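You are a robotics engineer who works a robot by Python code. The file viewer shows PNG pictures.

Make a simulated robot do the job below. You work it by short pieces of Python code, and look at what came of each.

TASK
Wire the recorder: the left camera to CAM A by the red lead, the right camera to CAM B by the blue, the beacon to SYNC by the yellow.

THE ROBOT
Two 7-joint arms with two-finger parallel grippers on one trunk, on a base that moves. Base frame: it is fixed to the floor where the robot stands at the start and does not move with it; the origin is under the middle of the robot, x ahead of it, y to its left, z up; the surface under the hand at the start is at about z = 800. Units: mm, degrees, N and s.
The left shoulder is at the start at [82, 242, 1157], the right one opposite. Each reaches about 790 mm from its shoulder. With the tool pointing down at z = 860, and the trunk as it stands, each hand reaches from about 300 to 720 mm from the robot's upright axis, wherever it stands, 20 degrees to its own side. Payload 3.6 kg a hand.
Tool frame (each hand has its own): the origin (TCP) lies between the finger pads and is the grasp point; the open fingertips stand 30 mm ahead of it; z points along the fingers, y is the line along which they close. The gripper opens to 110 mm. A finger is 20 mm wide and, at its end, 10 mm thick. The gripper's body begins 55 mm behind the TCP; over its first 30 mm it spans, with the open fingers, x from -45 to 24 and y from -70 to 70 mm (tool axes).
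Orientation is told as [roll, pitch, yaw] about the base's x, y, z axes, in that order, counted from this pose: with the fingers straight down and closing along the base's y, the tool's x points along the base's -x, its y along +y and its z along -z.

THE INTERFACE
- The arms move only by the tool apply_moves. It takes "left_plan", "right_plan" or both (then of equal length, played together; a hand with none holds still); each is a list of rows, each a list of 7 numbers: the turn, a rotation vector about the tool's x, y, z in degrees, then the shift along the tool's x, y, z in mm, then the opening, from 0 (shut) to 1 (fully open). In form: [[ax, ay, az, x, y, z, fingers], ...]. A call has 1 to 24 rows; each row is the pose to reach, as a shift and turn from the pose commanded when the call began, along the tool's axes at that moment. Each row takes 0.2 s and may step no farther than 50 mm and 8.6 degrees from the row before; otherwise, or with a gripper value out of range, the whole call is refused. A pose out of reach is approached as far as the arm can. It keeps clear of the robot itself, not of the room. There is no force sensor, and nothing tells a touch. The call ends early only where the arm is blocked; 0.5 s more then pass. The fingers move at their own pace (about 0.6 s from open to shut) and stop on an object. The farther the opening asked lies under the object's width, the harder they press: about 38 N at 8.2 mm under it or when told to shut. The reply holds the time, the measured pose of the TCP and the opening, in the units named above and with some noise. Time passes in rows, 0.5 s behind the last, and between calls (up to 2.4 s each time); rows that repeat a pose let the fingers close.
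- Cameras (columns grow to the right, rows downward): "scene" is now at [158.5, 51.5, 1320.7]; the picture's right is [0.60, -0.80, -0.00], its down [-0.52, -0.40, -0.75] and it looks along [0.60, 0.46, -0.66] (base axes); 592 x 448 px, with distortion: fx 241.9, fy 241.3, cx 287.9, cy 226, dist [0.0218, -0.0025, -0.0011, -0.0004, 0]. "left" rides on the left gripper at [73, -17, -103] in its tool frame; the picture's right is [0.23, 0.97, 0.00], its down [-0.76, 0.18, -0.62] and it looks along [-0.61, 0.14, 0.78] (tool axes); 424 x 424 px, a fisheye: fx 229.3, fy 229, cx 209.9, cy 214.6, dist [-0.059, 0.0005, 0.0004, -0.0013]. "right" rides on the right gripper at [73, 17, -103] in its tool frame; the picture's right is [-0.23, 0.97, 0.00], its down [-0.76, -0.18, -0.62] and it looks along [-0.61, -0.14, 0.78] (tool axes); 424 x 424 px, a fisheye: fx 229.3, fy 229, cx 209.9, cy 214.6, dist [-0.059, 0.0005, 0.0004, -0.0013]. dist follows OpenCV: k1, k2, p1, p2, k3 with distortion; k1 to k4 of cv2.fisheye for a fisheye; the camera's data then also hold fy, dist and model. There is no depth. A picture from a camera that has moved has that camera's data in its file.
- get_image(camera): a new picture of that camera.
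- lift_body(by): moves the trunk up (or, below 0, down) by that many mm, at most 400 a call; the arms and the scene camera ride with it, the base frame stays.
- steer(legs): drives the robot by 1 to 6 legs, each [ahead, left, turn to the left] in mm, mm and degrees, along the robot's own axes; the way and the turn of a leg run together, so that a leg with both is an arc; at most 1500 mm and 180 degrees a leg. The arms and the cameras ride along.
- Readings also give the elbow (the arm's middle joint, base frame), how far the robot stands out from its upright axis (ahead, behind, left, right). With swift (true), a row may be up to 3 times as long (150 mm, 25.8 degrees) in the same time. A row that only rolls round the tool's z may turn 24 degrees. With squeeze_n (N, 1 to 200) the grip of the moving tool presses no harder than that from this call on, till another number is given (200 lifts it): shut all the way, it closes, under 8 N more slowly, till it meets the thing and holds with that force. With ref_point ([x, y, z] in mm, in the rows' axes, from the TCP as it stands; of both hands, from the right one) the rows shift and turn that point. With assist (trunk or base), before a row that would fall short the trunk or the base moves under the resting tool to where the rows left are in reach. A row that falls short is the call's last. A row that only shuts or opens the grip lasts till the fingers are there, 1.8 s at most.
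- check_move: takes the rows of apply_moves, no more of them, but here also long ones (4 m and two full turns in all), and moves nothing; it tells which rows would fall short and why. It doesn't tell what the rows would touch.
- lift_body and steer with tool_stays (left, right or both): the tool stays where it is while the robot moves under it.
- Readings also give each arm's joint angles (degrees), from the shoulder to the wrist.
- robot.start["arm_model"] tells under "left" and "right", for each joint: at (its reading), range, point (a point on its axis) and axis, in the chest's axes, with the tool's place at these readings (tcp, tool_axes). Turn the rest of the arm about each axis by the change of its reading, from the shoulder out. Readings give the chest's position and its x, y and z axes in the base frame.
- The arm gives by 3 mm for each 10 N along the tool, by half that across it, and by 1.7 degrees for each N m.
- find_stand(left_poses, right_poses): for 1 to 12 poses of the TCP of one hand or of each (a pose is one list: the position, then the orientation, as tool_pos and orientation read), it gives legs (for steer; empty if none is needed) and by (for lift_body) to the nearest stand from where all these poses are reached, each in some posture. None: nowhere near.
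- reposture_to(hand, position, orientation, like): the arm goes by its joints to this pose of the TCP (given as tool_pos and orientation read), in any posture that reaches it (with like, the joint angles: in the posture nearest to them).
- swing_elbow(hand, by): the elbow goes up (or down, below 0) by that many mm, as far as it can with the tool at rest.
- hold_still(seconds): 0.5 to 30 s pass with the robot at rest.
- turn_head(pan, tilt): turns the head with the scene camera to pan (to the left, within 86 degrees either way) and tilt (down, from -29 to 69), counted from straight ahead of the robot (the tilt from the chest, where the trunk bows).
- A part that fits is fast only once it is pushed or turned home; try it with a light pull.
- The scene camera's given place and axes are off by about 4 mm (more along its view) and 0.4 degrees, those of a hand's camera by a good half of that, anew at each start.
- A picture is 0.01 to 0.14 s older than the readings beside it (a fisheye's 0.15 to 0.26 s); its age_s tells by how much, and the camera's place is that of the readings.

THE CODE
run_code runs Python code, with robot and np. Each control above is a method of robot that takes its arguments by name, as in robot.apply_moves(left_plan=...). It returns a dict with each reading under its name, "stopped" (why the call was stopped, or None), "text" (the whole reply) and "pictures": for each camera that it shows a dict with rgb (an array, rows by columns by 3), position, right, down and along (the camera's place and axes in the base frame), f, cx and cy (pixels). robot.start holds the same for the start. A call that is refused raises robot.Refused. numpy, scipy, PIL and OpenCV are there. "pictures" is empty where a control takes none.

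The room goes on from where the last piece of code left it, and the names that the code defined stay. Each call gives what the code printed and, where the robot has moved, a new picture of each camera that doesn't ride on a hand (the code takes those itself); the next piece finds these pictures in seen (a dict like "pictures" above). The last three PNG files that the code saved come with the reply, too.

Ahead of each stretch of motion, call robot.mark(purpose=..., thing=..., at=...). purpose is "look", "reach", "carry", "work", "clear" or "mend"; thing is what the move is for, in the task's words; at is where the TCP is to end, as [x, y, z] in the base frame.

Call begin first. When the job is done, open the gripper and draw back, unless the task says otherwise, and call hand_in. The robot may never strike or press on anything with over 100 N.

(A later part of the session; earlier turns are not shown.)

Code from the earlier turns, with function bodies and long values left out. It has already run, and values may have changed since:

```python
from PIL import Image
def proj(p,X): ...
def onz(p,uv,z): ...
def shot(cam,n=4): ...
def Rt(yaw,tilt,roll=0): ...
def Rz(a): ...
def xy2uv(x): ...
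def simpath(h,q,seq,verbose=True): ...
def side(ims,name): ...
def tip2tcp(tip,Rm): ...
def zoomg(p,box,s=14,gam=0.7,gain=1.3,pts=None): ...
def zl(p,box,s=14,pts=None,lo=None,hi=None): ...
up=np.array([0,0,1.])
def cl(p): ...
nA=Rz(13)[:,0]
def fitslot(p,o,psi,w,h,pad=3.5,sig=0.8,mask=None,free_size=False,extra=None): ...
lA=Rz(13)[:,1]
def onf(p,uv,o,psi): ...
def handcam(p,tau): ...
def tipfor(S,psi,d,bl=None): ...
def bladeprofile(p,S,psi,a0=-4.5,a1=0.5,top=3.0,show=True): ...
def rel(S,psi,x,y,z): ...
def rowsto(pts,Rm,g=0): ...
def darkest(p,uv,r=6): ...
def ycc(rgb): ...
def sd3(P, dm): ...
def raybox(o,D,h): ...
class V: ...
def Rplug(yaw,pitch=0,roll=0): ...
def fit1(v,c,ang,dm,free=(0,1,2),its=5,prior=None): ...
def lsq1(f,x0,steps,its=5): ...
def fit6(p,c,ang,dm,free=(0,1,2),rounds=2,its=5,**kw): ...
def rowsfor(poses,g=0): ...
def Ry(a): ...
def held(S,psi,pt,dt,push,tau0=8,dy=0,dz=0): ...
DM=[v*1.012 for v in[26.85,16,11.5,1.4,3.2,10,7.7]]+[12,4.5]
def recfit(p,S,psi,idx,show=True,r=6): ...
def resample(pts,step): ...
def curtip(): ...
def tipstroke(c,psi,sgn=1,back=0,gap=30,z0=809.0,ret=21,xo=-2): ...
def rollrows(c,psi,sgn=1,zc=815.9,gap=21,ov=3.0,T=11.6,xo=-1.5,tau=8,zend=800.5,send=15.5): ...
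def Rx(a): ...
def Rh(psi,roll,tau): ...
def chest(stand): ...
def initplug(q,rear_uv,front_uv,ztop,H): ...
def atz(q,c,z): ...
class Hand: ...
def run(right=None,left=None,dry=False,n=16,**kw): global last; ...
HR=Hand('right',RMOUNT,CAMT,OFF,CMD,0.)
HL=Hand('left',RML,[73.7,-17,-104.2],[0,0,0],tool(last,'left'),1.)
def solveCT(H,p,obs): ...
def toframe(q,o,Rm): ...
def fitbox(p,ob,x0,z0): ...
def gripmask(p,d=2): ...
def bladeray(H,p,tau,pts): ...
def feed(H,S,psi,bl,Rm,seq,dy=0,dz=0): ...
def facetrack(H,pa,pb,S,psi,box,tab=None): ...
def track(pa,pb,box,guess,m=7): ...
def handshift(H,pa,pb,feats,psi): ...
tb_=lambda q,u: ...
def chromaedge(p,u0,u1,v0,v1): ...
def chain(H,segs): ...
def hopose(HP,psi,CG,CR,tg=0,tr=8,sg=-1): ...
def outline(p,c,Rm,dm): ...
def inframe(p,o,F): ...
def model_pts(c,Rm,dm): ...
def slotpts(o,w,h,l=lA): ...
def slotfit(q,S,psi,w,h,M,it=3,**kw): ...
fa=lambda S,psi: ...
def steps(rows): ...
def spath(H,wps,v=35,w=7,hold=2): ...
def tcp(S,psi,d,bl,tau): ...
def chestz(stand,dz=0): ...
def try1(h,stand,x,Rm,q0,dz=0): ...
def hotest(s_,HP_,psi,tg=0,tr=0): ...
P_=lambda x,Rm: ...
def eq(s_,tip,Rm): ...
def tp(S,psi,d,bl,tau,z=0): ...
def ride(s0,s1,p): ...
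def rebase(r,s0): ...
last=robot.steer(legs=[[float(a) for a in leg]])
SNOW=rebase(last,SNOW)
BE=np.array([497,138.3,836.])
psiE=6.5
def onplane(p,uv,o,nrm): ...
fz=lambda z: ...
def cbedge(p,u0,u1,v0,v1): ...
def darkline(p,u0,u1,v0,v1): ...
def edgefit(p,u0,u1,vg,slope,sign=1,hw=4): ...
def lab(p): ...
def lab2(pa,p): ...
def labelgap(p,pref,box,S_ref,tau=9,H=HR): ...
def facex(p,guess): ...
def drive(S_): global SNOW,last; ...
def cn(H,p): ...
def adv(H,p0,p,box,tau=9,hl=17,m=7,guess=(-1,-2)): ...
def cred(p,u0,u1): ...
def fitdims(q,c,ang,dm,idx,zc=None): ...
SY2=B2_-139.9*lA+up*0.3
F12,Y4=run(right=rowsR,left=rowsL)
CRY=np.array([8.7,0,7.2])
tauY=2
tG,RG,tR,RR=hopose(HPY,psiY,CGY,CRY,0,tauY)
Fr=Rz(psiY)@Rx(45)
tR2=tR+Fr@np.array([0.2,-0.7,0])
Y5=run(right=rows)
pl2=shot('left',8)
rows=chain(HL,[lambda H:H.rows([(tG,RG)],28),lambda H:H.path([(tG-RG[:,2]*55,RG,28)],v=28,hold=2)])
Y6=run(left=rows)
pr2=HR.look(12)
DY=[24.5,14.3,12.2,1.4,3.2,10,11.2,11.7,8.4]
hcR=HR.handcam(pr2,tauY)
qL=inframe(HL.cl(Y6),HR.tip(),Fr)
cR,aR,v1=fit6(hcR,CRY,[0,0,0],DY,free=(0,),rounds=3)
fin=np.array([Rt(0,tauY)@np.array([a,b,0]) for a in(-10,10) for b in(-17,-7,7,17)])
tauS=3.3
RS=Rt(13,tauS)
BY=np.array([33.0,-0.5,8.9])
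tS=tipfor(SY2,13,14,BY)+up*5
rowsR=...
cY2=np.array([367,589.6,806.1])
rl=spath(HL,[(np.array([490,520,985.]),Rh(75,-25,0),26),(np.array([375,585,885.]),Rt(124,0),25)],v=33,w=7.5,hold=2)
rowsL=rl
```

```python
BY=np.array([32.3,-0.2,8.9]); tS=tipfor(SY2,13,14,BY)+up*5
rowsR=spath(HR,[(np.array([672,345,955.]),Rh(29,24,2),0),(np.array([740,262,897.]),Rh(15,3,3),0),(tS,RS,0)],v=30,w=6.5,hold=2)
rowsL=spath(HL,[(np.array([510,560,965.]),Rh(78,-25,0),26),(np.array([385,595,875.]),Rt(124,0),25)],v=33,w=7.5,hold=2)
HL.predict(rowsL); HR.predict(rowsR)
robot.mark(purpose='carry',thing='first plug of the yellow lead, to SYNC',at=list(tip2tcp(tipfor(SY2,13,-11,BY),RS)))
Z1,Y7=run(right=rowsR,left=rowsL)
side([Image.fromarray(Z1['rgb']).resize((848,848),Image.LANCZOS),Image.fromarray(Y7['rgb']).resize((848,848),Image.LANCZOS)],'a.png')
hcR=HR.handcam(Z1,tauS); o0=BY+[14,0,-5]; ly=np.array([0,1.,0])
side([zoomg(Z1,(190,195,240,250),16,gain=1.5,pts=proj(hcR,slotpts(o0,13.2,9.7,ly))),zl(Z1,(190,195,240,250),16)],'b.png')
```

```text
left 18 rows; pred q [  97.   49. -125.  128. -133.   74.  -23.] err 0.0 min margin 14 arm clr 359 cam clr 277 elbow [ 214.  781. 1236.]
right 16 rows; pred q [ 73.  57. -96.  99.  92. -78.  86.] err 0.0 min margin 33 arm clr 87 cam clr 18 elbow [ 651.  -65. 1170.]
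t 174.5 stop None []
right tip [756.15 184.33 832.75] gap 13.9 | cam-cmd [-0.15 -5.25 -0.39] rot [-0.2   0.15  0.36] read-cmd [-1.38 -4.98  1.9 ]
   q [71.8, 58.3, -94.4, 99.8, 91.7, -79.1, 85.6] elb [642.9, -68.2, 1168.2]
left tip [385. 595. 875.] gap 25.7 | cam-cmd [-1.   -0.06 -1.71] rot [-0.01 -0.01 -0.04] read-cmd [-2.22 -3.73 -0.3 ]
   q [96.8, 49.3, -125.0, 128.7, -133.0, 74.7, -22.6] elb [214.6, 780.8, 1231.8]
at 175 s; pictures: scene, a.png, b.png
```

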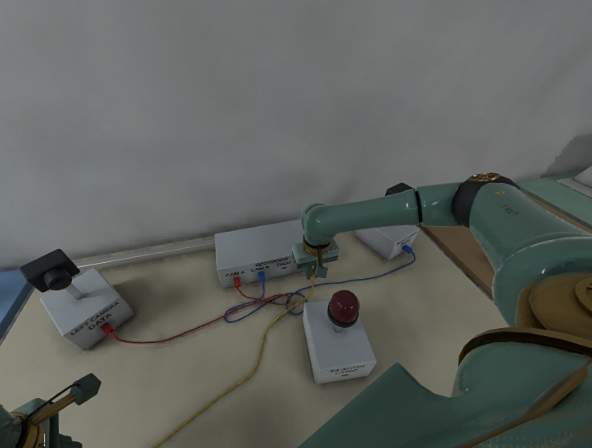

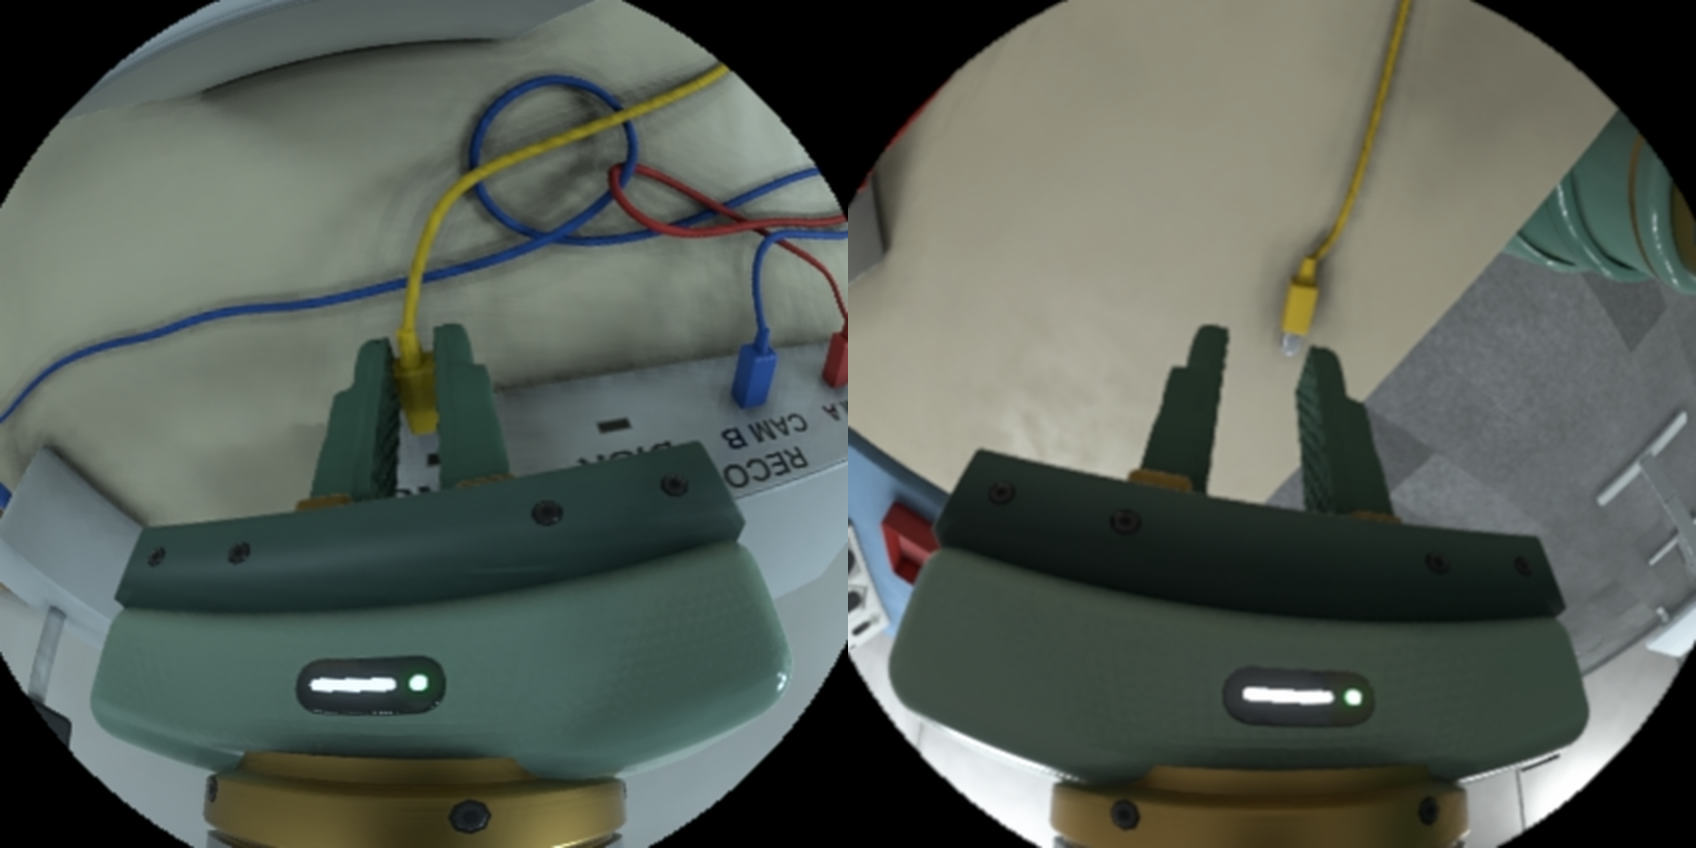

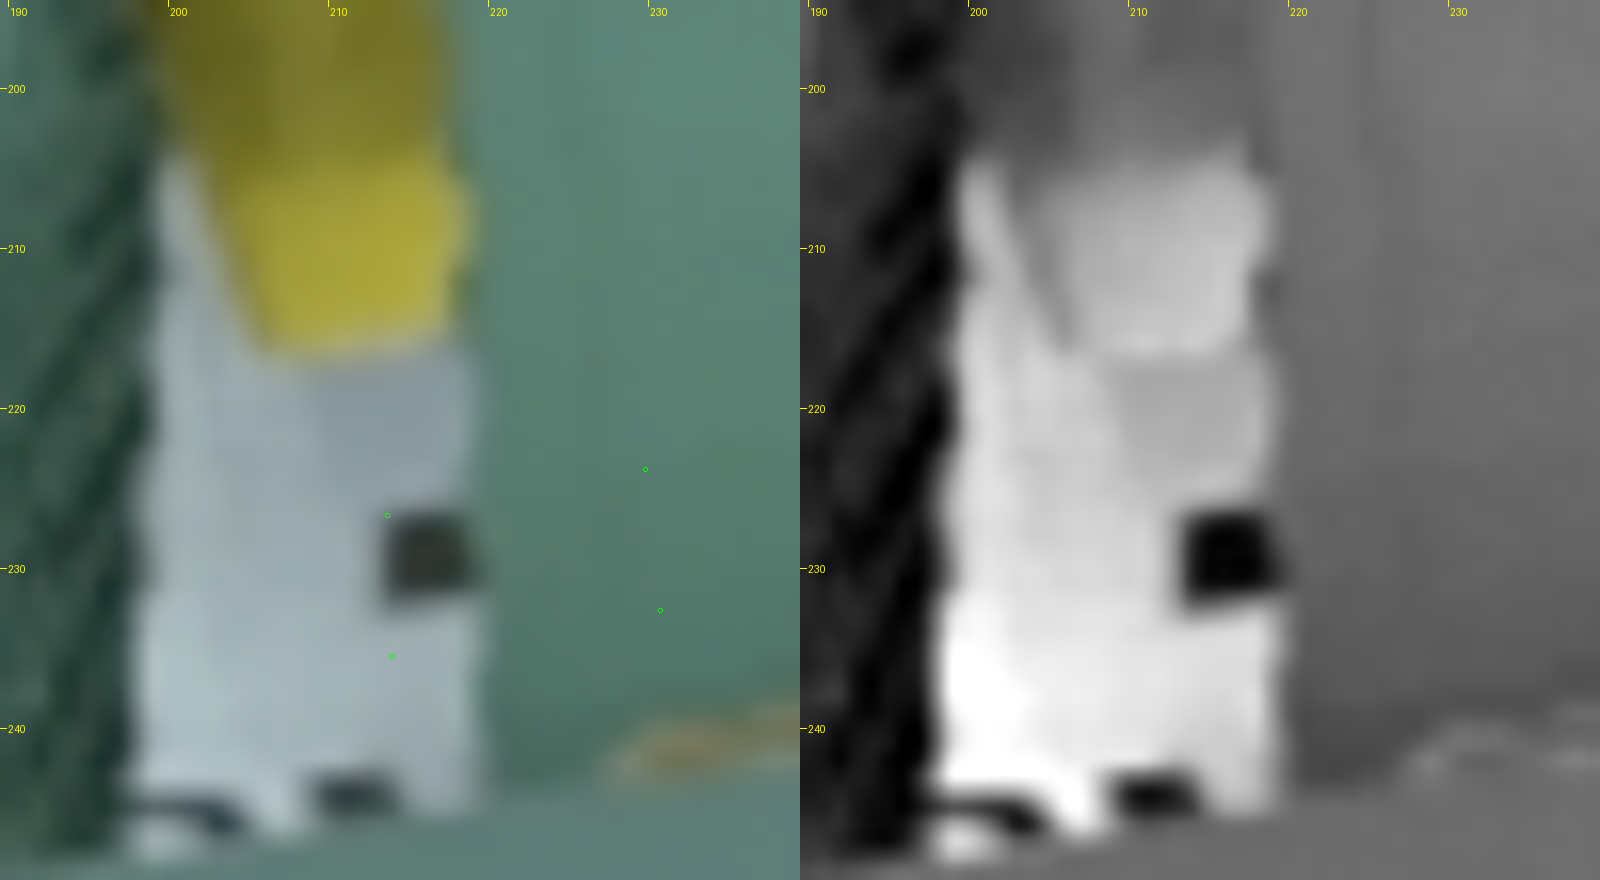

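```python
M=gripmask(Z1,1)
oD,x,rms=slotfit(hcR,onf(hcR,(307,212.3),o0,0),0,13.5,6,M); print('D',oD-o0,x,rms)
oS,x,rms=slotfit(hcR,o0+[0,-0.3,-3.2],0,13.2,9.7,M,extra=lambda U,V,a,b:(U<=217)&(V>=228)); print('S',oS-o0,x,rms)
k=70/(oD[1]-oS[1]); print(k, hcR['position']+(oS-hcR['position'])*k-o0)
for zz in (-3,-1.5,0):
    print(zz,'S',onz(hcR,proj(hcR,oS),o0[2]+zz)-o0,'D',onz(hcR,proj(hcR,oD),o0[2]+zz)-o0)
cb,ang,v=fit6(hcR,o0+[-15,140,-2],[0,0,0],DM,free=(0,),rounds=3)
for zz in (-3,-1.5,0): print(zz,'blue plug',atz(hcR,cb,o0[2]+zz)-o0)
# the same plug seen from CAM B's release pose, for comparison
h12=HR.handcam(F12,9); c12,ang,v=fit6(h12,[20,0,-43],[0,0,0],DM,free=(0,),rounds=3)
print(hcR['position'])
for uv in [(252,193.5),(300,187.3),(350,180.5),(400,173.8)]: print('edge',onz(hcR,uv,o0[2]-33.7-1.5)-o0)
side([zoomg(Z1,(230,160,424,250),8,gain=1.4)],'b.png')
```

```text
D [ 0.   69.89 -1.94] [0.81] 3.213903211470543
S [ 0.   -0.46 -2.97] [0.95] 1.727419237655941
0.9949957152936513 [-0.64 -0.37 -2.33]
-3 S [ 0.03 -0.46 -3.  ] D [ 1.06 70.32 -3.  ]
-1.5 S [-1.46 -0.25 -1.5 ] D [-0.43 69.72 -1.5 ]
0 S [-2.94 -0.03  0.  ] D [-1.93 69.11  0.  ]
centre [ 32.46 139.29   3.51] yaw,pitch(nose down),roll [-0.5  0.   0. ] rms 1.12
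-3 blue plug [-11.49 142.    -3.  ]
-1.5 blue plug [-12.84 140.56  -1.5 ]
0 blue plug [-14.19 139.12   0.  ]
centre [ 19.58  -0.23 -41.64] yaw,pitch(nose down),roll [-0.4  0.   0. ] rms 1.43
[-81.3   18.   129.74]
edge [ -2.53  29.57 -35.2 ]
edge [  0.    75.08 -35.2 ]
edge [  1.92 131.48 -35.2 ]
edge [  3.73 210.6  -35.2 ]
at 175 s; pictures: b.png
```

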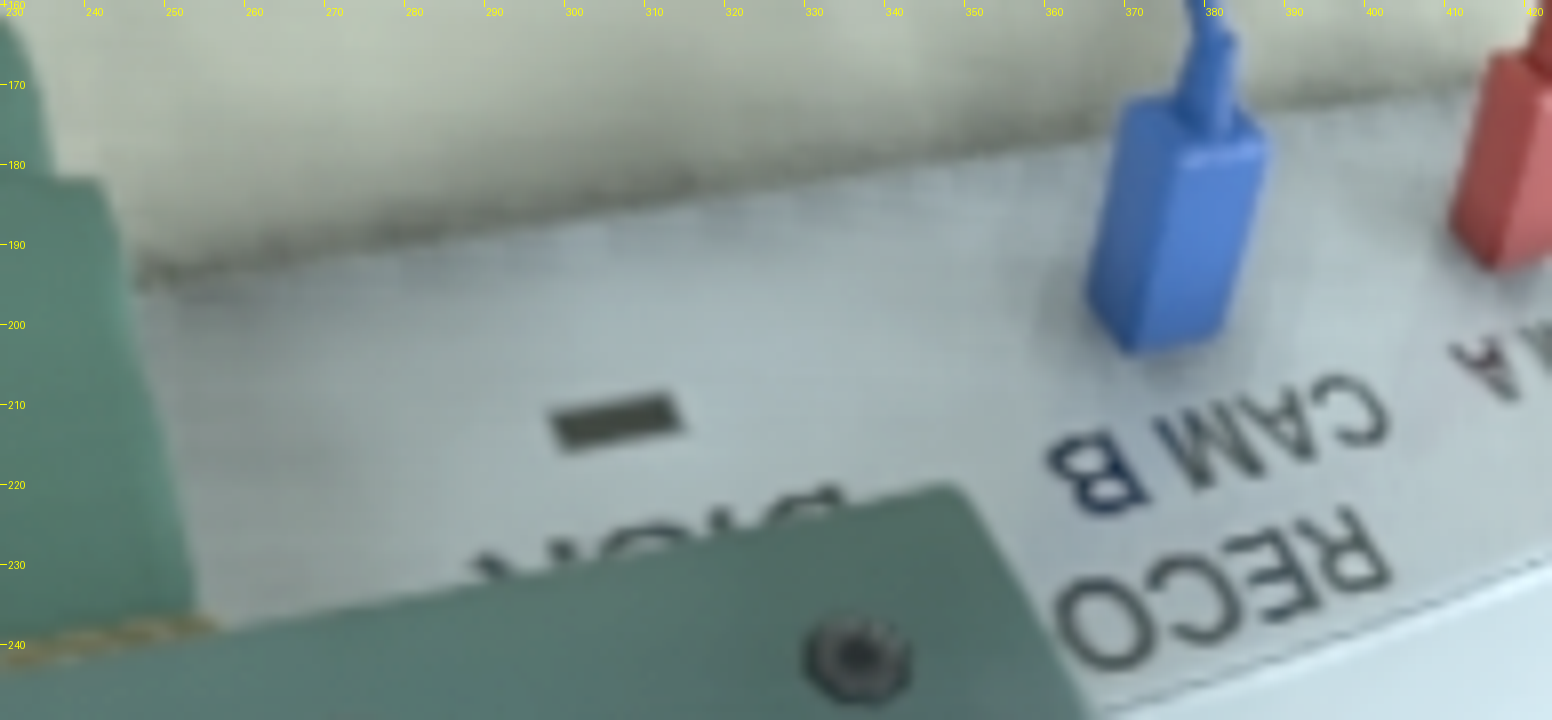

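```python
SY3=SY2+Rz(13)@np.array([-1.3,-0.3,-1.6]); psiS=12.5; RS=Rt(psiS,tauS)
robot.mark(purpose='work',thing='yellow plug into SYNC',at=list(tip2tcp(tipfor(SY3,psiS,-11,BY),RS)))
Z2=run(right=feed(HR,SY3,psiS,BY,RS,[(10,4.8),(6,2.6),(3,1.4),(1.3,0.7),(0,0),(-1.5,-0.4),(-3.2,0),(-5,0),(-5,0),(-5,0)]))
featsS=[((295,203,320,221),fa(SY3,13)),((356,204,408,228),fa(SY3,13))]
d=handshift(HR,Z1,Z2,featsS,13)
side([zoomg(Z2,(190,195,240,250),16,gain=1.5),zl(Z2,(190,195,240,250),16)],'b.png')
```

```text
t 176.6 stop None []
right tip [773.41 188.25 826.15] gap 13.9 | cam-cmd [-0.68 -5.06 -1.29] rot [-0.21  0.07  0.33] read-cmd [-4.44 -5.12  1.1 ]
   q [71.4, 56.2, -93.8, 94.9, 92.6, -78.3, 82.8] elb [654.4, -60.9, 1166.0]
  got [  4.02 -10.18] if free [  4.61 -12.7 ] 0.986
  got [  8.91 -10.02] if free [ 10.  -12.3] 0.95
hand offset n,l,z [-2.42  0.29  0.14] res [ 0.   -0.04 -0.    0.05]
at 177 s; pictures: scene, b.png
```

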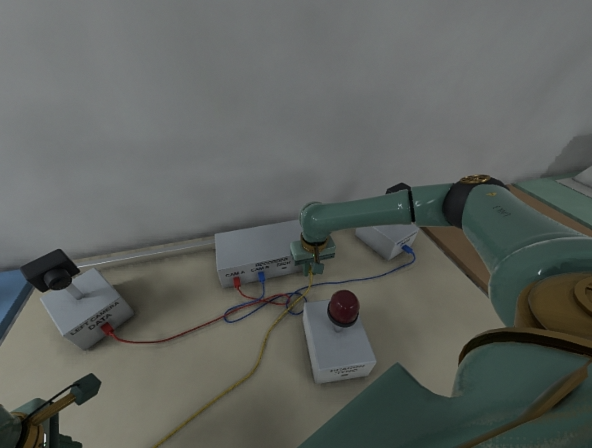

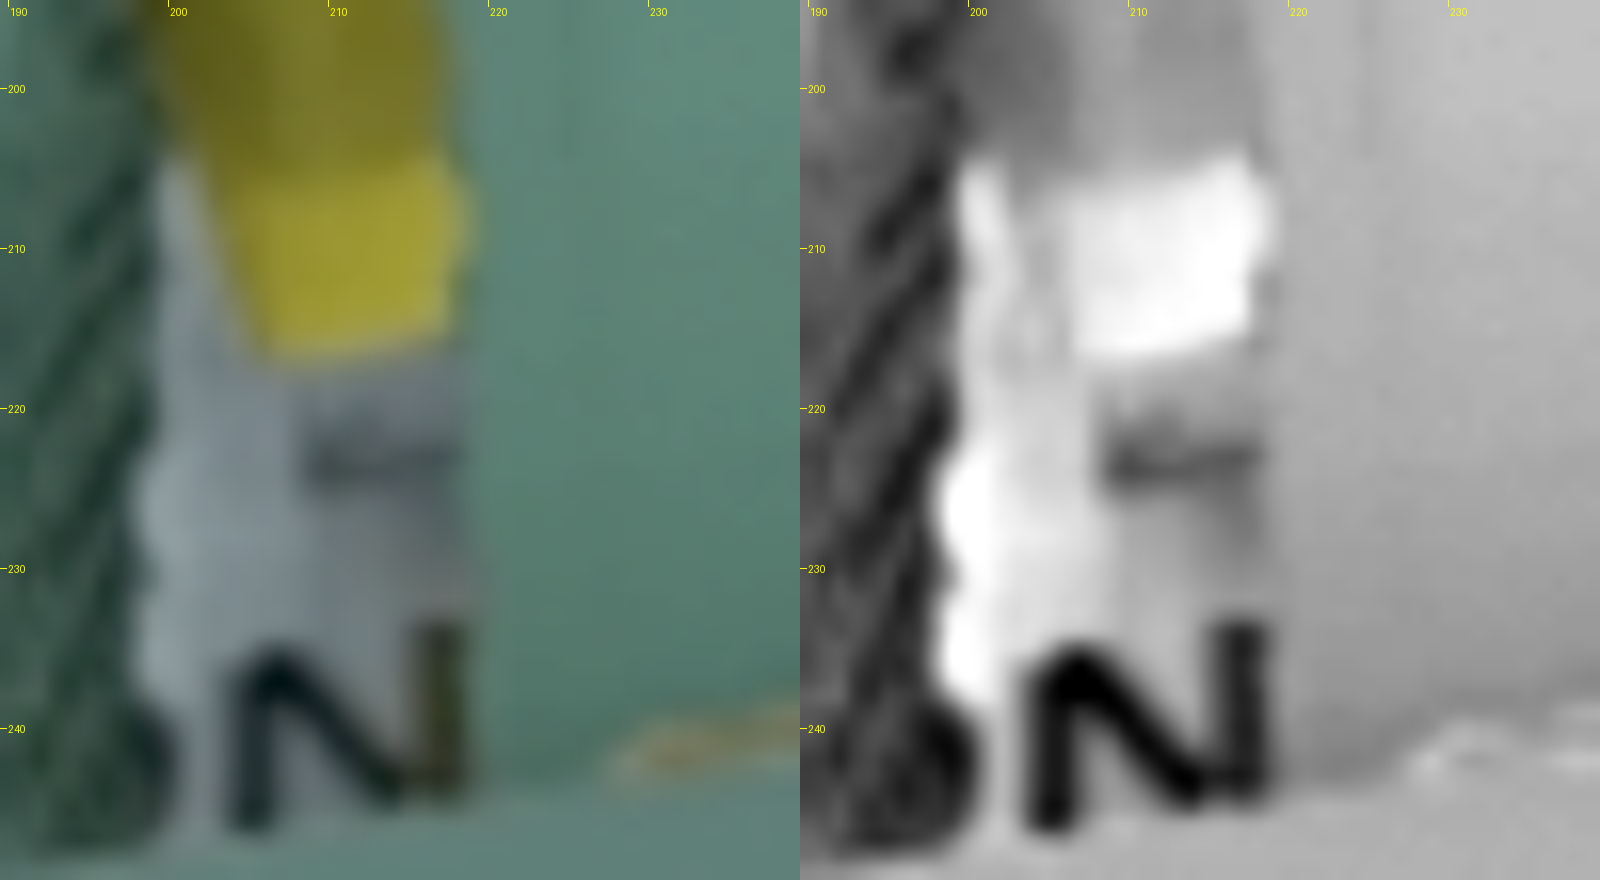

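```python
Z3=run(right=feed(HR,SY3,psiS,BY,RS,[(-6.5,0),(-8,0),(-9.5,0),(-11,0),(-11,0),(-11,0)]))
d=handshift(HR,Z1,Z3,featsS,13)
boxS=(202,231,218,243)
def advy(p0,p,guess,box=boxS,tau=tauS,hl=19):
    g,cc=track(p0,p,box,guess,7); cu=np.array([(box[0]+box[2]-1)/2,(box[1]+box[3]-1)/2])
    a=onz(HR.handcam(p0,tau),cu,8.9+hl); b=onz(HR.handcam(p,tau),cu+g,8.9+hl); return (a-b)[:2].round(2),round(cc,2)
print(advy(Z2,Z3,(-1,-3)))
side([zoomg(Z2,(190,195,240,250),14,gain=1.5),zoomg(Z3,(190,195,240,250),14,gain=1.5)],'b.png')
```

```text
t 177.9 stop None []
right tip [779.27 189.55 826.15] gap 13.9 | cam-cmd [-4.51 -5.91 -1.59] rot [-0.24  0.28  0.48] read-cmd [-5.4  -5.42  2.3 ]
   q [71.4, 55.6, -93.6, 93.4, 93.4, -78.4, 81.7] elb [651.7, -54.3, 1163.3]
  got [  4.31 -14.04] if free [  5.03 -18.82] 0.98
  got [ 10.07 -13.63] if free [ 11.8  -17.95] 0.941
hand offset n,l,z [-4.46  0.25  0.22] res [ 0.   -0.07 -0.01  0.07]
(array([3.88, 0.  ]), 0.98)
at 178 s; pictures: scene, b.png
```

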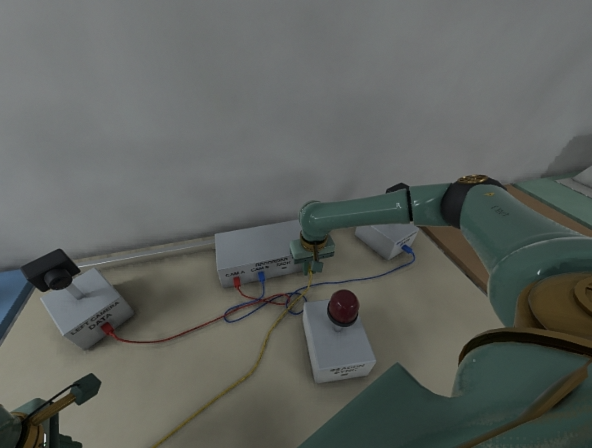

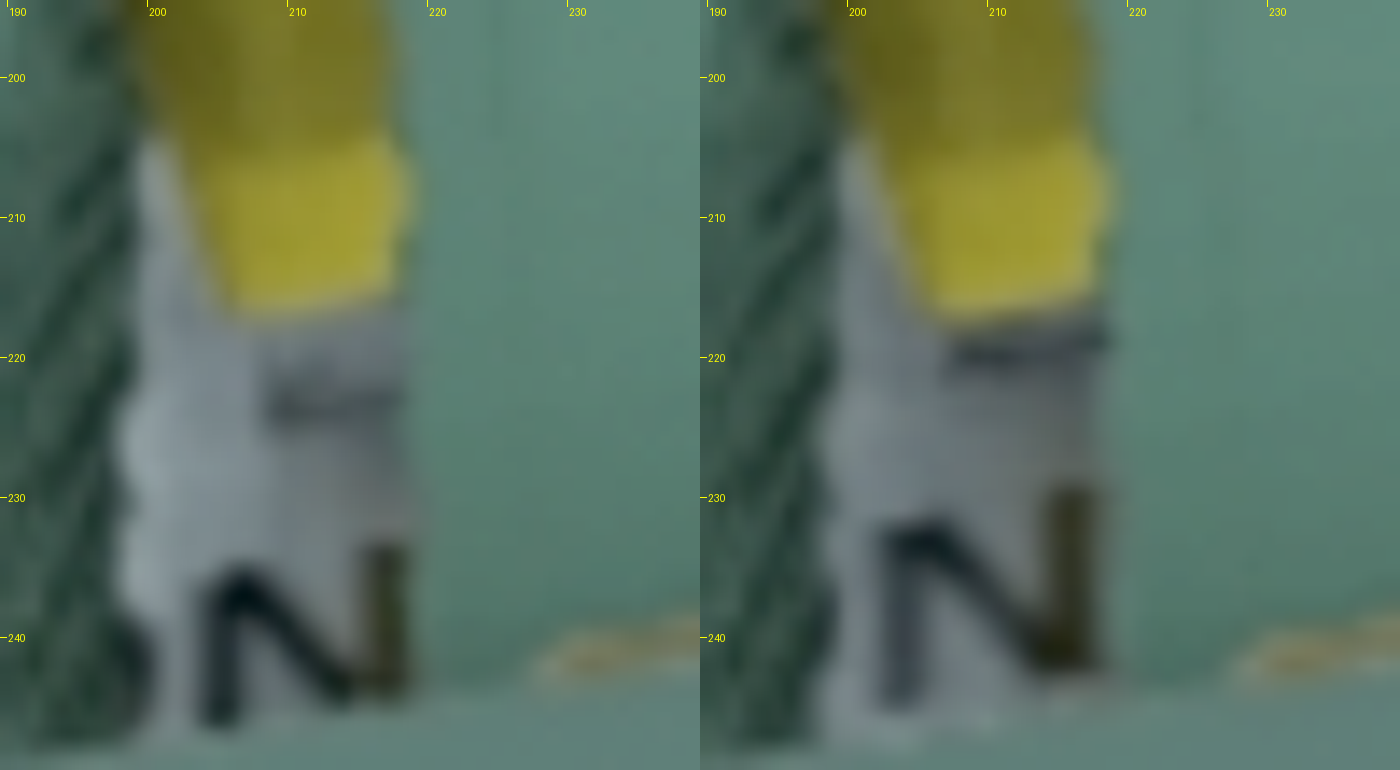

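```python
Z4=run(right=feed(HR,SY3,psiS,BY,RS,[(-12.5,0),(-14,0),(-15.5,0),(-16.8,0),(-16.8,0),(-16.8,0)]))
d=handshift(HR,Z1,Z4,featsS,13); print(advy(Z2,Z4,(-2,-8)))
side([zoomg(Z3,(190,195,240,250),14,gain=1.5),zoomg(Z4,(190,195,240,250),14,gain=1.5)],'b.png')
```

```text
t 179.2 stop None []
right tip [784.93 190.81 826.15] gap 13.9 | cam-cmd [-5.73 -5.5   0.88] rot [-0.25  0.38  0.4 ] read-cmd [-7.46 -6.47  1.1 ]
   q [71.6, 55.1, -93.4, 92.2, 94.1, -78.5, 80.9] elb [654.0, -55.9, 1160.3]
  got [  4.51 -18.52] if free [  5.51 -25.42] 0.976
  got [ 11.29 -17.86] if free [ 13.72 -24.23] 0.917
hand offset n,l,z [-6.27  0.37  0.32] res [ 0.   -0.02 -0.    0.02]
(array([ 7.56, -0.02]), 0.94)
at 179 s; pictures: scene, b.png
```

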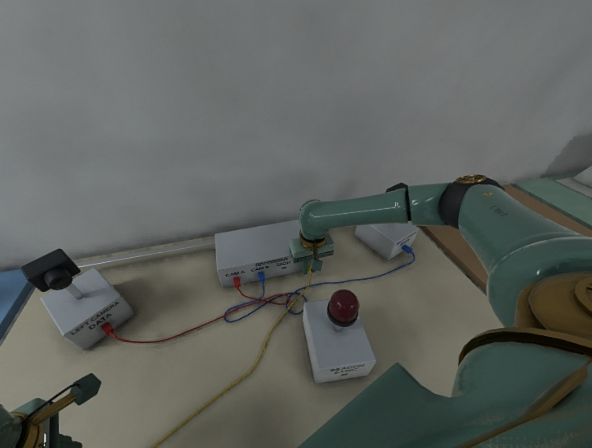

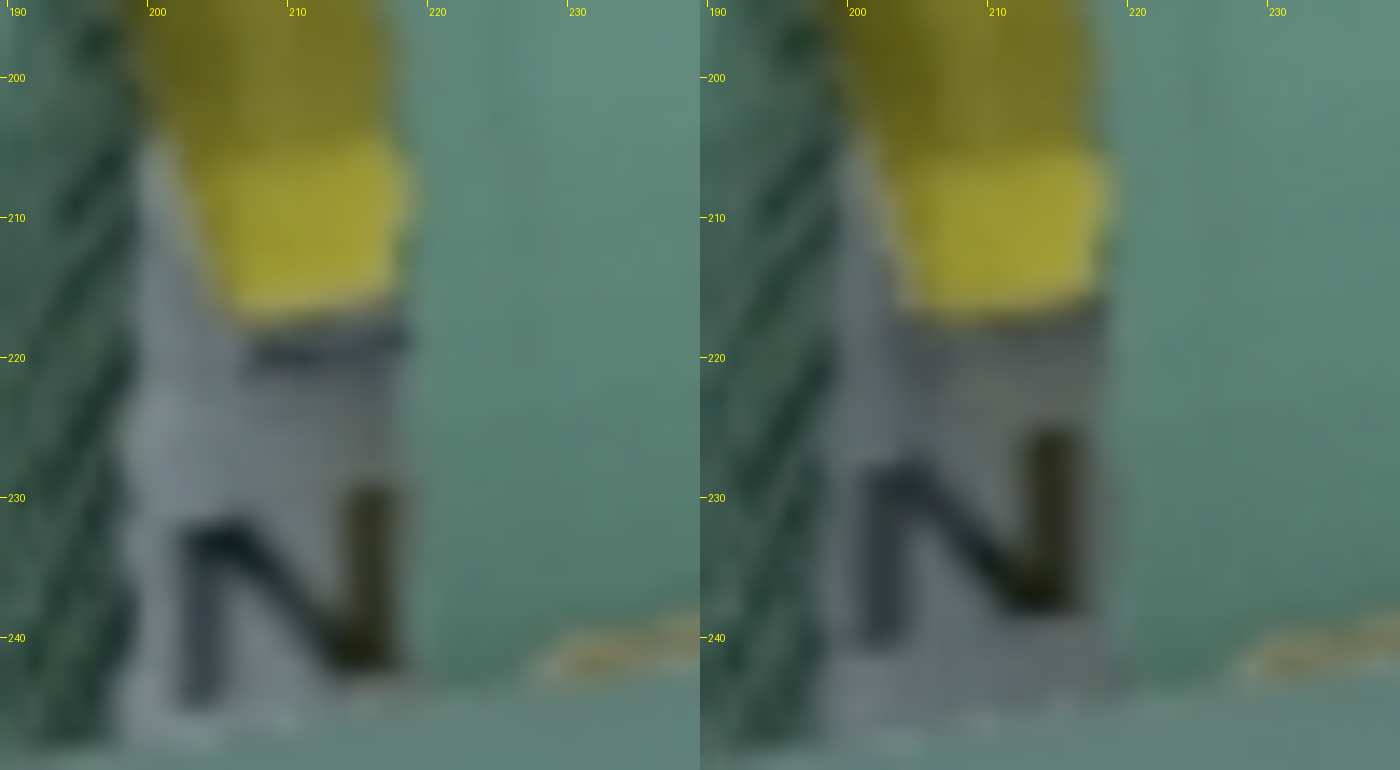

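```python
Z5=run(right=feed(HR,SY3,psiS,BY,RS,[(-18.5,0)]*3))
d=handshift(HR,Z1,Z5,featsS,13); print(advy(Z2,Z5,(-2,-8)))
side([zoomg(Z4,(190,165,235,250),10,gain=1.5),zoomg(Z5,(190,165,235,250),10,gain=1.5)],'b.png')
```

```text
t 179.9 stop None []
right tip [786.59 191.17 826.15] gap 13.9 | cam-cmd [-6.06 -5.41  0.4 ] rot [-0.38  0.65  0.54] read-cmd [-8.92 -6.84  1.2 ]
   q [71.6, 55.0, -93.3, 91.7, 94.6, -78.7, 80.5] elb [651.8, -55.6, 1160.3]
  got [  4.49 -18.58] if free [  5.67 -26.94] 0.976
  got [ 11.25 -17.95] if free [ 14.27 -25.51] 0.912
hand offset n,l,z [-7.68  0.32  0.65] res [ 0.   -0.09 -0.01  0.1 ]
(array([ 7.83, -0.07]), 0.95)
at 180 s; pictures: scene, b.png
```

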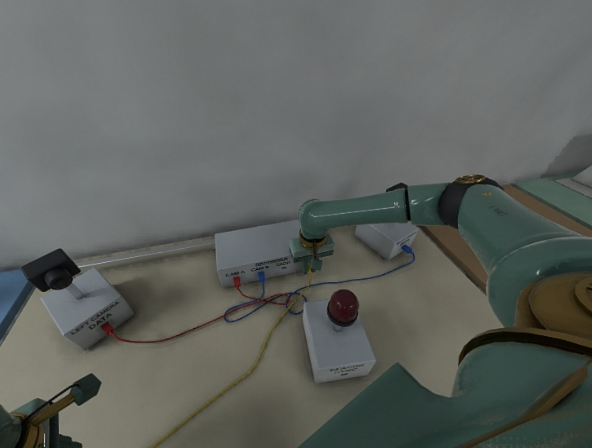

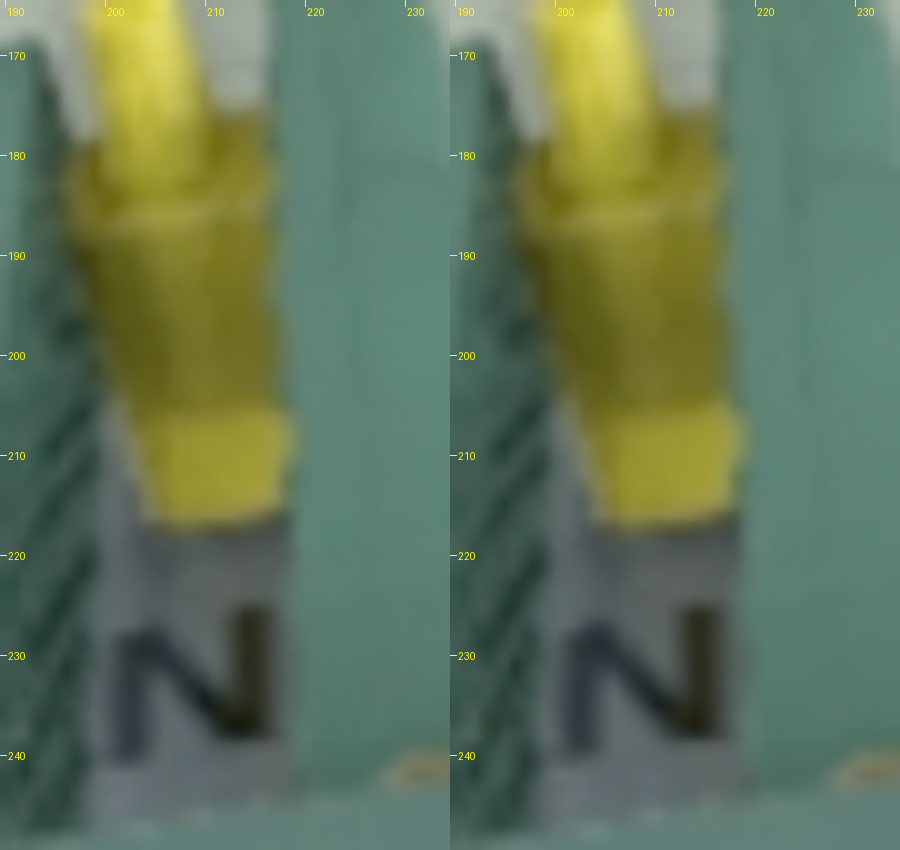

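```python
robot.mark(purpose='work',thing='yellow plug in SYNC (light pull)',at=list(tip2tcp(tipfor(SY3,psiS,-8.4,BY),RS)))
Z6=run(right=feed(HR,SY3,psiS,BY,RS,[(-14.5,0),(-11,0),(-8.4,0),(-8.4,0),(-8.4,0)]))
d=handshift(HR,Z1,Z6,featsS,13); print(advy(Z2,Z6,(-2,-8)))
Y8=HL.look(12); qy=HL.cl(Y8)
c,yaw=initplug(qy,(227.5,143),(224,166.5),813,14.3); print(c,yaw)
for roll in (90,0):
    c_,ang,v=fit6(qy,c,[yaw,0,roll],DY,free=(0,),rounds=3); print(roll,atz(qy,c_,805.9))
c_,ang,v=fit6(qy,c,[yaw,0,90],DY,free=(0,2),rounds=3); cY2=atz(qy,c_,805.9); print(cY2)
side([zoomg(Z6,(190,165,235,250),10,gain=1.5),zoomg(Y8,(200,110,260,195),10,gain=1.1)],'b.png')
```

```text
t 181.0 stop None []
right tip [776.73 188.99 826.15] gap 13.9 | cam-cmd [ 1.98 -3.91 -0.9 ] rot [-0.07 -0.2   0.37] read-cmd [ 0.44 -4.76  0.8 ]
   q [71.3, 55.8, -93.3, 93.6, 92.7, -78.2, 81.9] elb [649.6, -58.2, 1163.7]
  got [  4.46 -18.4 ] if free [  4.74 -16.59] 0.979
  got [ 11.19 -17.49] if free [ 10.86 -15.87] 0.924
hand offset n,l,z [ 1.79  0.37 -0.1 ] res [-0.    0.03  0.   -0.04]
(array([7.31, 0.02]), 0.95)
left tip [385. 595. 875.] gap 25.7 | cam-cmd [-0.69  0.14 -1.51] rot [-0.02 -0.   -0.07] read-cmd [-0.72 -2.73  0.1 ]
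   q [96.9, 49.3, -125.0, 128.8, -133.1, 74.8, -22.6] elb [212.2, 779.8, 1236.8]
[367.52 588.62 805.85] 131.05743016327253
centre [368.36 587.5  809.37] yaw,pitch(nose down),roll [126.5   0.   90. ] rms 1.71
90 [367.12 588.3  805.9 ]
centre [370.02 586.49 814.64] yaw,pitch(nose down),roll [128.3   0.    0. ] rms 2.05
0 [366.88 588.5  805.9 ]
centre [369.34 587.22 811.16] yaw,pitch(nose down),roll [126.1   0.   86.4] rms 1.75
[367.46 588.44 805.9 ]
at 181 s; pictures: scene, b.png
```

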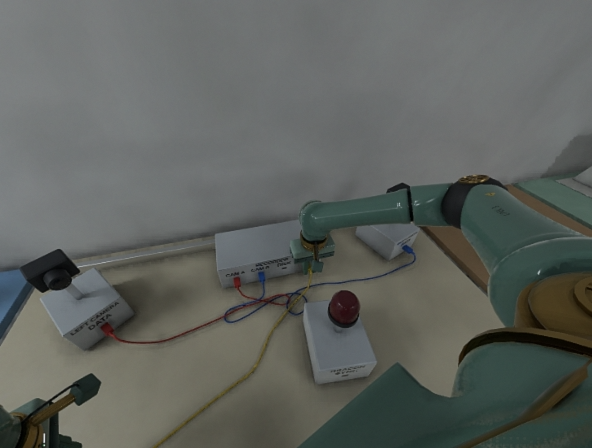

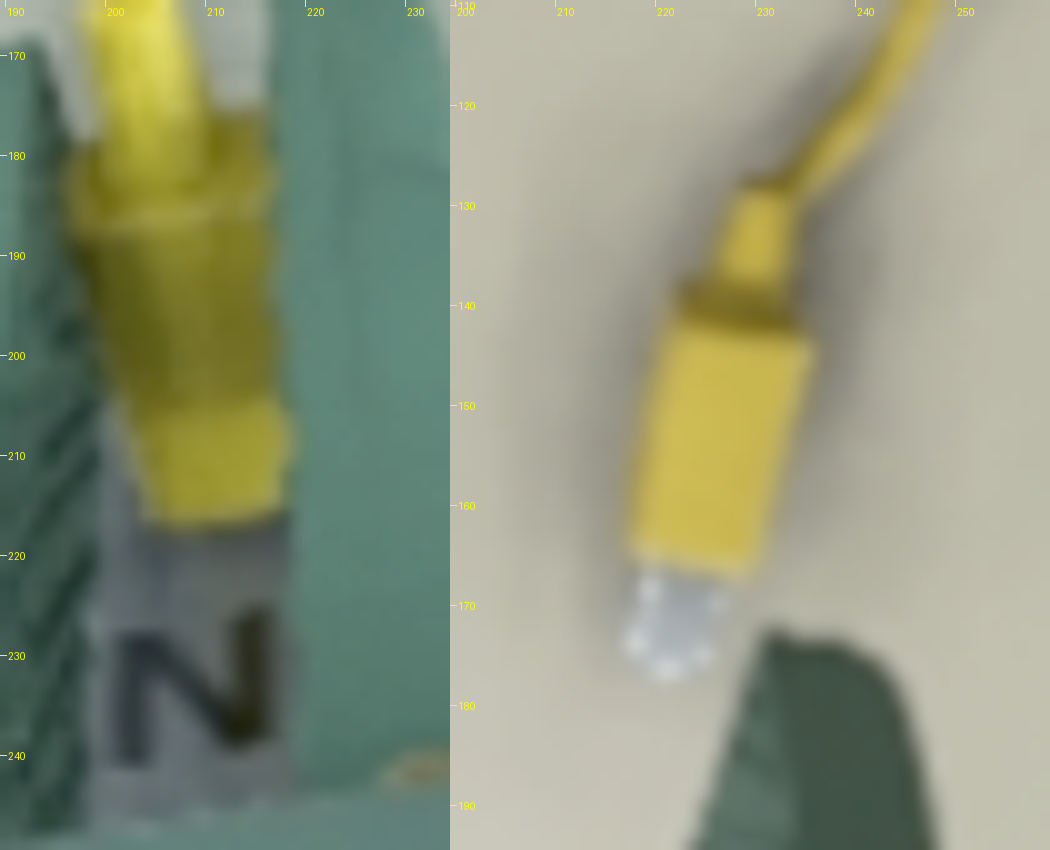

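```python
cY2=np.array([367.2,588.9,805.9]); yY=126.3; RY=Rt(yY,0); tipY=cY2+Rz(yY)[:,0]*15.3; tipY[2]=803.2
t0=tipfor(SY3,psiS,-10.3,BY)
rowsR=chain(HR,[lambda H:H.rows([(t0,RS)],0),lambda H:H.rows([(t0,RS)]*2,28),
      lambda H:H.path([(t0+up*24-nA*1,RS,28),(t0+up*52-nA*6+lA*6,RS,29)],v=20,hold=2)])
rowsL=chain(HL,[lambda H:H.path([(tipY+up*28,RY,25),(tipY,RY,25)],v=18,hold=1),lambda H:H.rows([(tipY,RY)]*3,0)])
print(len(rowsR),len(rowsL)); HR.predict(rowsR); HL.predict(rowsL)
robot.mark(purpose='reach',thing='second plug of the yellow lead (left hand), while the right hand lets go at SYNC',at=list(tip2tcp(tipY,RY)))
Z7,Y9=run(right=rowsR,left=rowsL)
side([zoomg(Z7,(150,110,310,230),7),zoomg(Y9,(160,110,260,230),7)],'b.png')
```

```text
9 10
right 9 rows; pred q [ 77.  58. -93.  99.  99. -86.  87.] err 0.0 min margin 45 arm clr 98 cam clr 41 elbow [ 655.  -63. 1185.]
left 10 rows; pred q [  86.   50. -128.  123. -142.   68.  -17.] err 0.0 min margin 15 arm clr 410 cam clr 339 elbow [ 205.  779. 1193.]
t 183.7 stop None []
right tip [771.39 193.9  878.15] gap 28.9 | cam-cmd [-1.41 -5.38 -0.91] rot [-0.04  0.16  0.43] read-cmd [-2.92 -5.76 -0.6 ]
   q [76.6, 58.7, -92.2, 100.4, 98.6, -85.8, 86.6] elb [651.3, -70.8, 1186.2]
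left tip [358.14 601.23 803.2 ] gap 11.8 | cam-cmd [-1.91  0.41  1.06] rot [-0.21  0.13 -0.03] read-cmd [-1.56 -2.76  0.8 ]
   q [85.7, 50.0, -127.6, 123.4, -142.7, 68.1, -17.1] elb [203.7, 779.8, 1191.7]
at 184 s; pictures: scene, b.png
```

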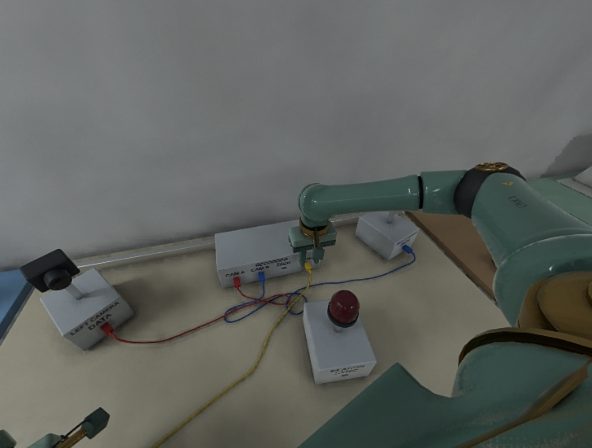

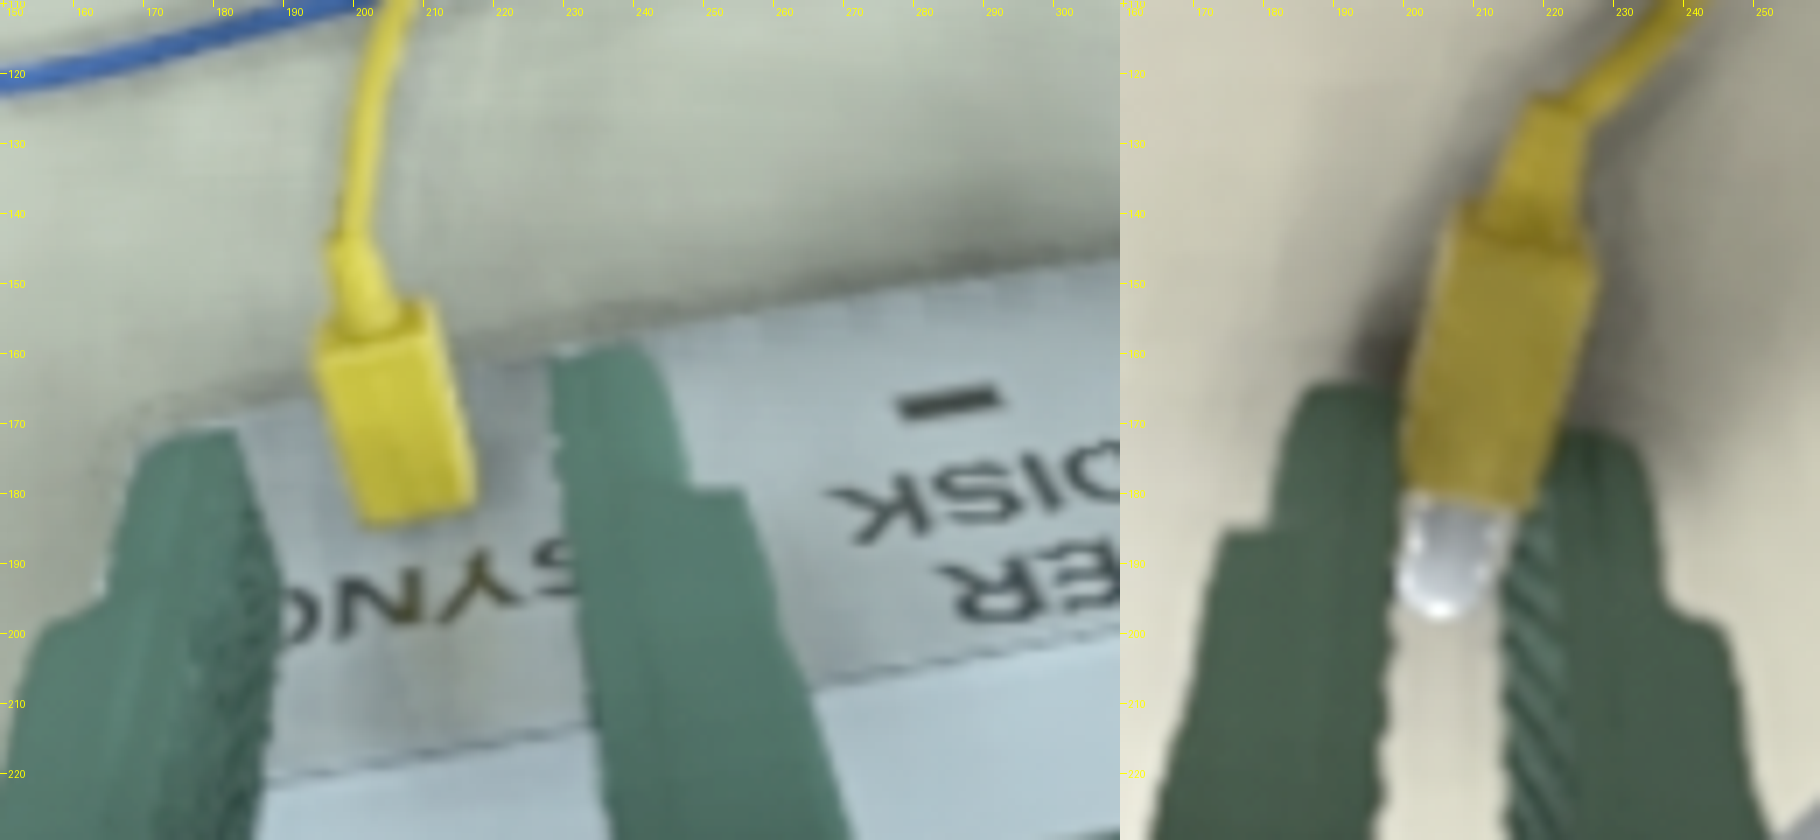

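```python
tauY=6; CGY=np.array([-15.7,0,3.3])
for HPY,psiY in [(np.array([580,395,965.]),42),(np.array([570,420,965.]),50),(np.array([560,400,950.]),50)]:
    tG,RG,tR,RR=hopose(HPY,psiY,CGY,CRY,0,tauY); pre=tR-RR[:,2]*42; Fr=Rz(psiY)@Rx(45)
    rowsL=spath(HL,[(tipY+up*30+np.array([6,-6,0]),RY,0),(np.array([450,555,885.]),Rh(104,-14,0),0),(HPY+[-25,60,-15],Rh(psiY+16,-39,0),0),(tG,RG,0)],v=35,w=7.5,hold=2)
    rr=spath(HR,[(np.array([735,265,950.]),Rh(19,10,4),29),(np.array([650,335,1005.]),Rh(psiY-8,36,5),30),(pre,RR,30)],v=30,w=6,hold=2)
    print(HPY,psiY); HL.predict(rowsL); HR.predict(rr)
for s_ in [np.array([75,170,30.]),np.array([90,150,22.]),np.array([70,160,15.]),np.array([100,130,25.])]:
    print(s_,xy2uv(*s_[:2]) if xy2uv.__code__.co_argcount==2 else xy2uv(s_[:2]),'pre-drive pose for (440,290):',ride(s_,SNOW,(440,290,900)))
    seqR=[((440,290,900),Rt(12,7)),((420,230,860),Rt(8,7)),tp(BE,psiE,25,BY,7,6),tp(BE,psiE,-18,BY,7),tp(BE,psiE,20,BY,7,80)]
    simpath('right',np.array([80,45,-92,115,100,-88,115.]),[(str(i),s_,tip2tcp(np.array(p[0],float),p[1]),p[1]) for i,p in enumerate(seqR)])
    print(robot.check_move(right_plan=HR.rows([((600,340,950),Rt(15,5))]+[eq(s_,*p) for p in seqR],20))['text'])
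```

```text
[580. 395. 965.] 42
left 23 rows; pred q [ 108.   20. -129.  113. -139.   14.  -43.] err 0.0 min margin 8 arm clr 313 cam clr 230 elbow [ 347.  703. 1293.]
right 16 rows; pred q [ 68.  54. -77. 117. 117. -61.  58.] err 0.0 min margin 27 arm clr 100 cam clr 44 elbow [ 652.  -49. 1160.]
[570. 420. 965.] 50
left 21 rows; pred q [ 107.   25. -129.  118. -155.   23.  -29.] err 0.0 min margin 4 arm clr 330 cam clr 243 elbow [ 326.  722. 1288.]
right 18 rows; pred q [ 70.  47. -77. 110. 123. -67.  52.] err 0.0 min margin 34 arm clr 103 cam clr 43 elbow [ 663.  -10. 1153.]
[560. 400. 950.] 50
left 21 rows; pred q [ 101.   25. -125.  120. -159.   29.  -33.] err 2.3 min margin 0 arm clr 310 cam clr 225 elbow [ 330.  722. 1258.]
right 18 rows; pred q [ 67.  50. -78. 113. 121. -65.  51.] err 0.0 min margin 31 arm clr 89 cam clr 43 elbow [ 656.  -30. 1148.]
[ 75. 170.  30.] [111.32 148.77] pre-drive pose for (440,290): [570.  365.1 900. ]
  0 [  82.   26. -102.  117.   95. -100.  143.] m 27 err 0.0 0.0 elbow [ 548.   35. 1176.] clr 103
  1 [  76.   33. -106.  125.   85.  -99.  151.] m 19 err 0.0 0.0 elbow [ 544.  -11. 1149.] clr 90
  2 [  70.   53. -109.  133.   71.  -92.  141.] m 11 err 0.0 0.0 elbow [ 523. -121. 1149.] clr 94
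  3 [  71.   54. -106.  126.   73.  -86.  130.] m 18 err 0.0 0.0 elbow [ 523. -126. 1155.] clr 53
  4 [  79.   56. -104.  141.   86. -100.  144.] m 3 err 0.0 0.0 elbow [ 530. -130. 1187.] clr 129
every row is in reach
[ 90. 150.  22.] [121.44 125.91] pre-drive pose for (440,290): [532.11 432.45 900.  ]
  0 [  82.   12. -101.  107.   97. -100.  139.] m 33 err 0.0 0.0 elbow [ 528.   24. 1173.] clr 107
  1 [  77.   20. -106.  117.   88.  -98.  147.] m 25 err 0.0 0.0 elbow [ 529.  -20. 1147.] clr 94
  2 [  73.   39. -109.  126.   76.  -94.  140.] m 18 err 0.0 0.0 elbow [ 519. -126. 1139.] clr 94
  3 [  73.   40. -106.  119.   78.  -89.  130.] m 25 err 0.0 0.0 elbow [ 519. -132. 1142.] clr 53
  4 [  83.   41. -105.  134.   91. -100.  144.] m 10 err 0.0 0.0 elbow [ 531. -130. 1184.] clr 129
every row is in reach
[ 70. 160.  15.] [104.2  140.15] pre-drive pose for (440,290): [528.75 466.43 900.  ]
  0 [  82.    7. -100.  100.   98.  -99.  129.] m 30 err 0.0 0.0 elbow [ 484.    8. 1169.] clr 120
  1 [  77.   16. -104.  110.   89.  -97.  137.] m 34 err 0.0 0.0 elbow [ 484.  -40. 1145.] clr 109
  2 [  73.   34. -106.  119.   79.  -92.  130.] m 25 err 0.0 0.0 elbow [ 470. -142. 1138.] clr 95
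  3 [  73.   34. -103.  111.   81.  -88.  120.] m 33 err 0.0 0.0 elbow [ 471. -140. 1139.] clr 53
  4 [  83.   36. -103.  127.   93.  -98.  133.] m 17 err 0.0 0.0 elbow [ 483. -147. 1184.] clr 129
every row is in reach
[100. 130.  25.] [126.68 104.17] pre-drive pose for (440,290): [529.76 434.12 900.  ]
  0 [  83.   11. -101.  107.   98. -100.  143.] m 29 err 0.0 0.0 elbow [ 543.   32. 1174.] clr 103
  1 [  78.   18. -107.  117.   89.  -99.  152.] m 20 err 0.0 0.0 elbow [ 546.  -10. 1148.] clr 89
  2 [  73.   37. -110.  127.   76.  -95.  146.] m 17 err 0.0 0.0 elbow [ 544. -115. 1137.] clr 92
  3 [  73.   39. -107.  121.   78.  -90.  136.] m 23 err 0.0 0.0 elbow [ 544. -125. 1142.] clr 53
  4 [  83.   39. -106.  135.   91. -101.  150.] m 9 err 0.0 0.0 elbow [ 557. -118. 1184.] clr 127
every row is in reach
at 184 s; pictures: scene
```

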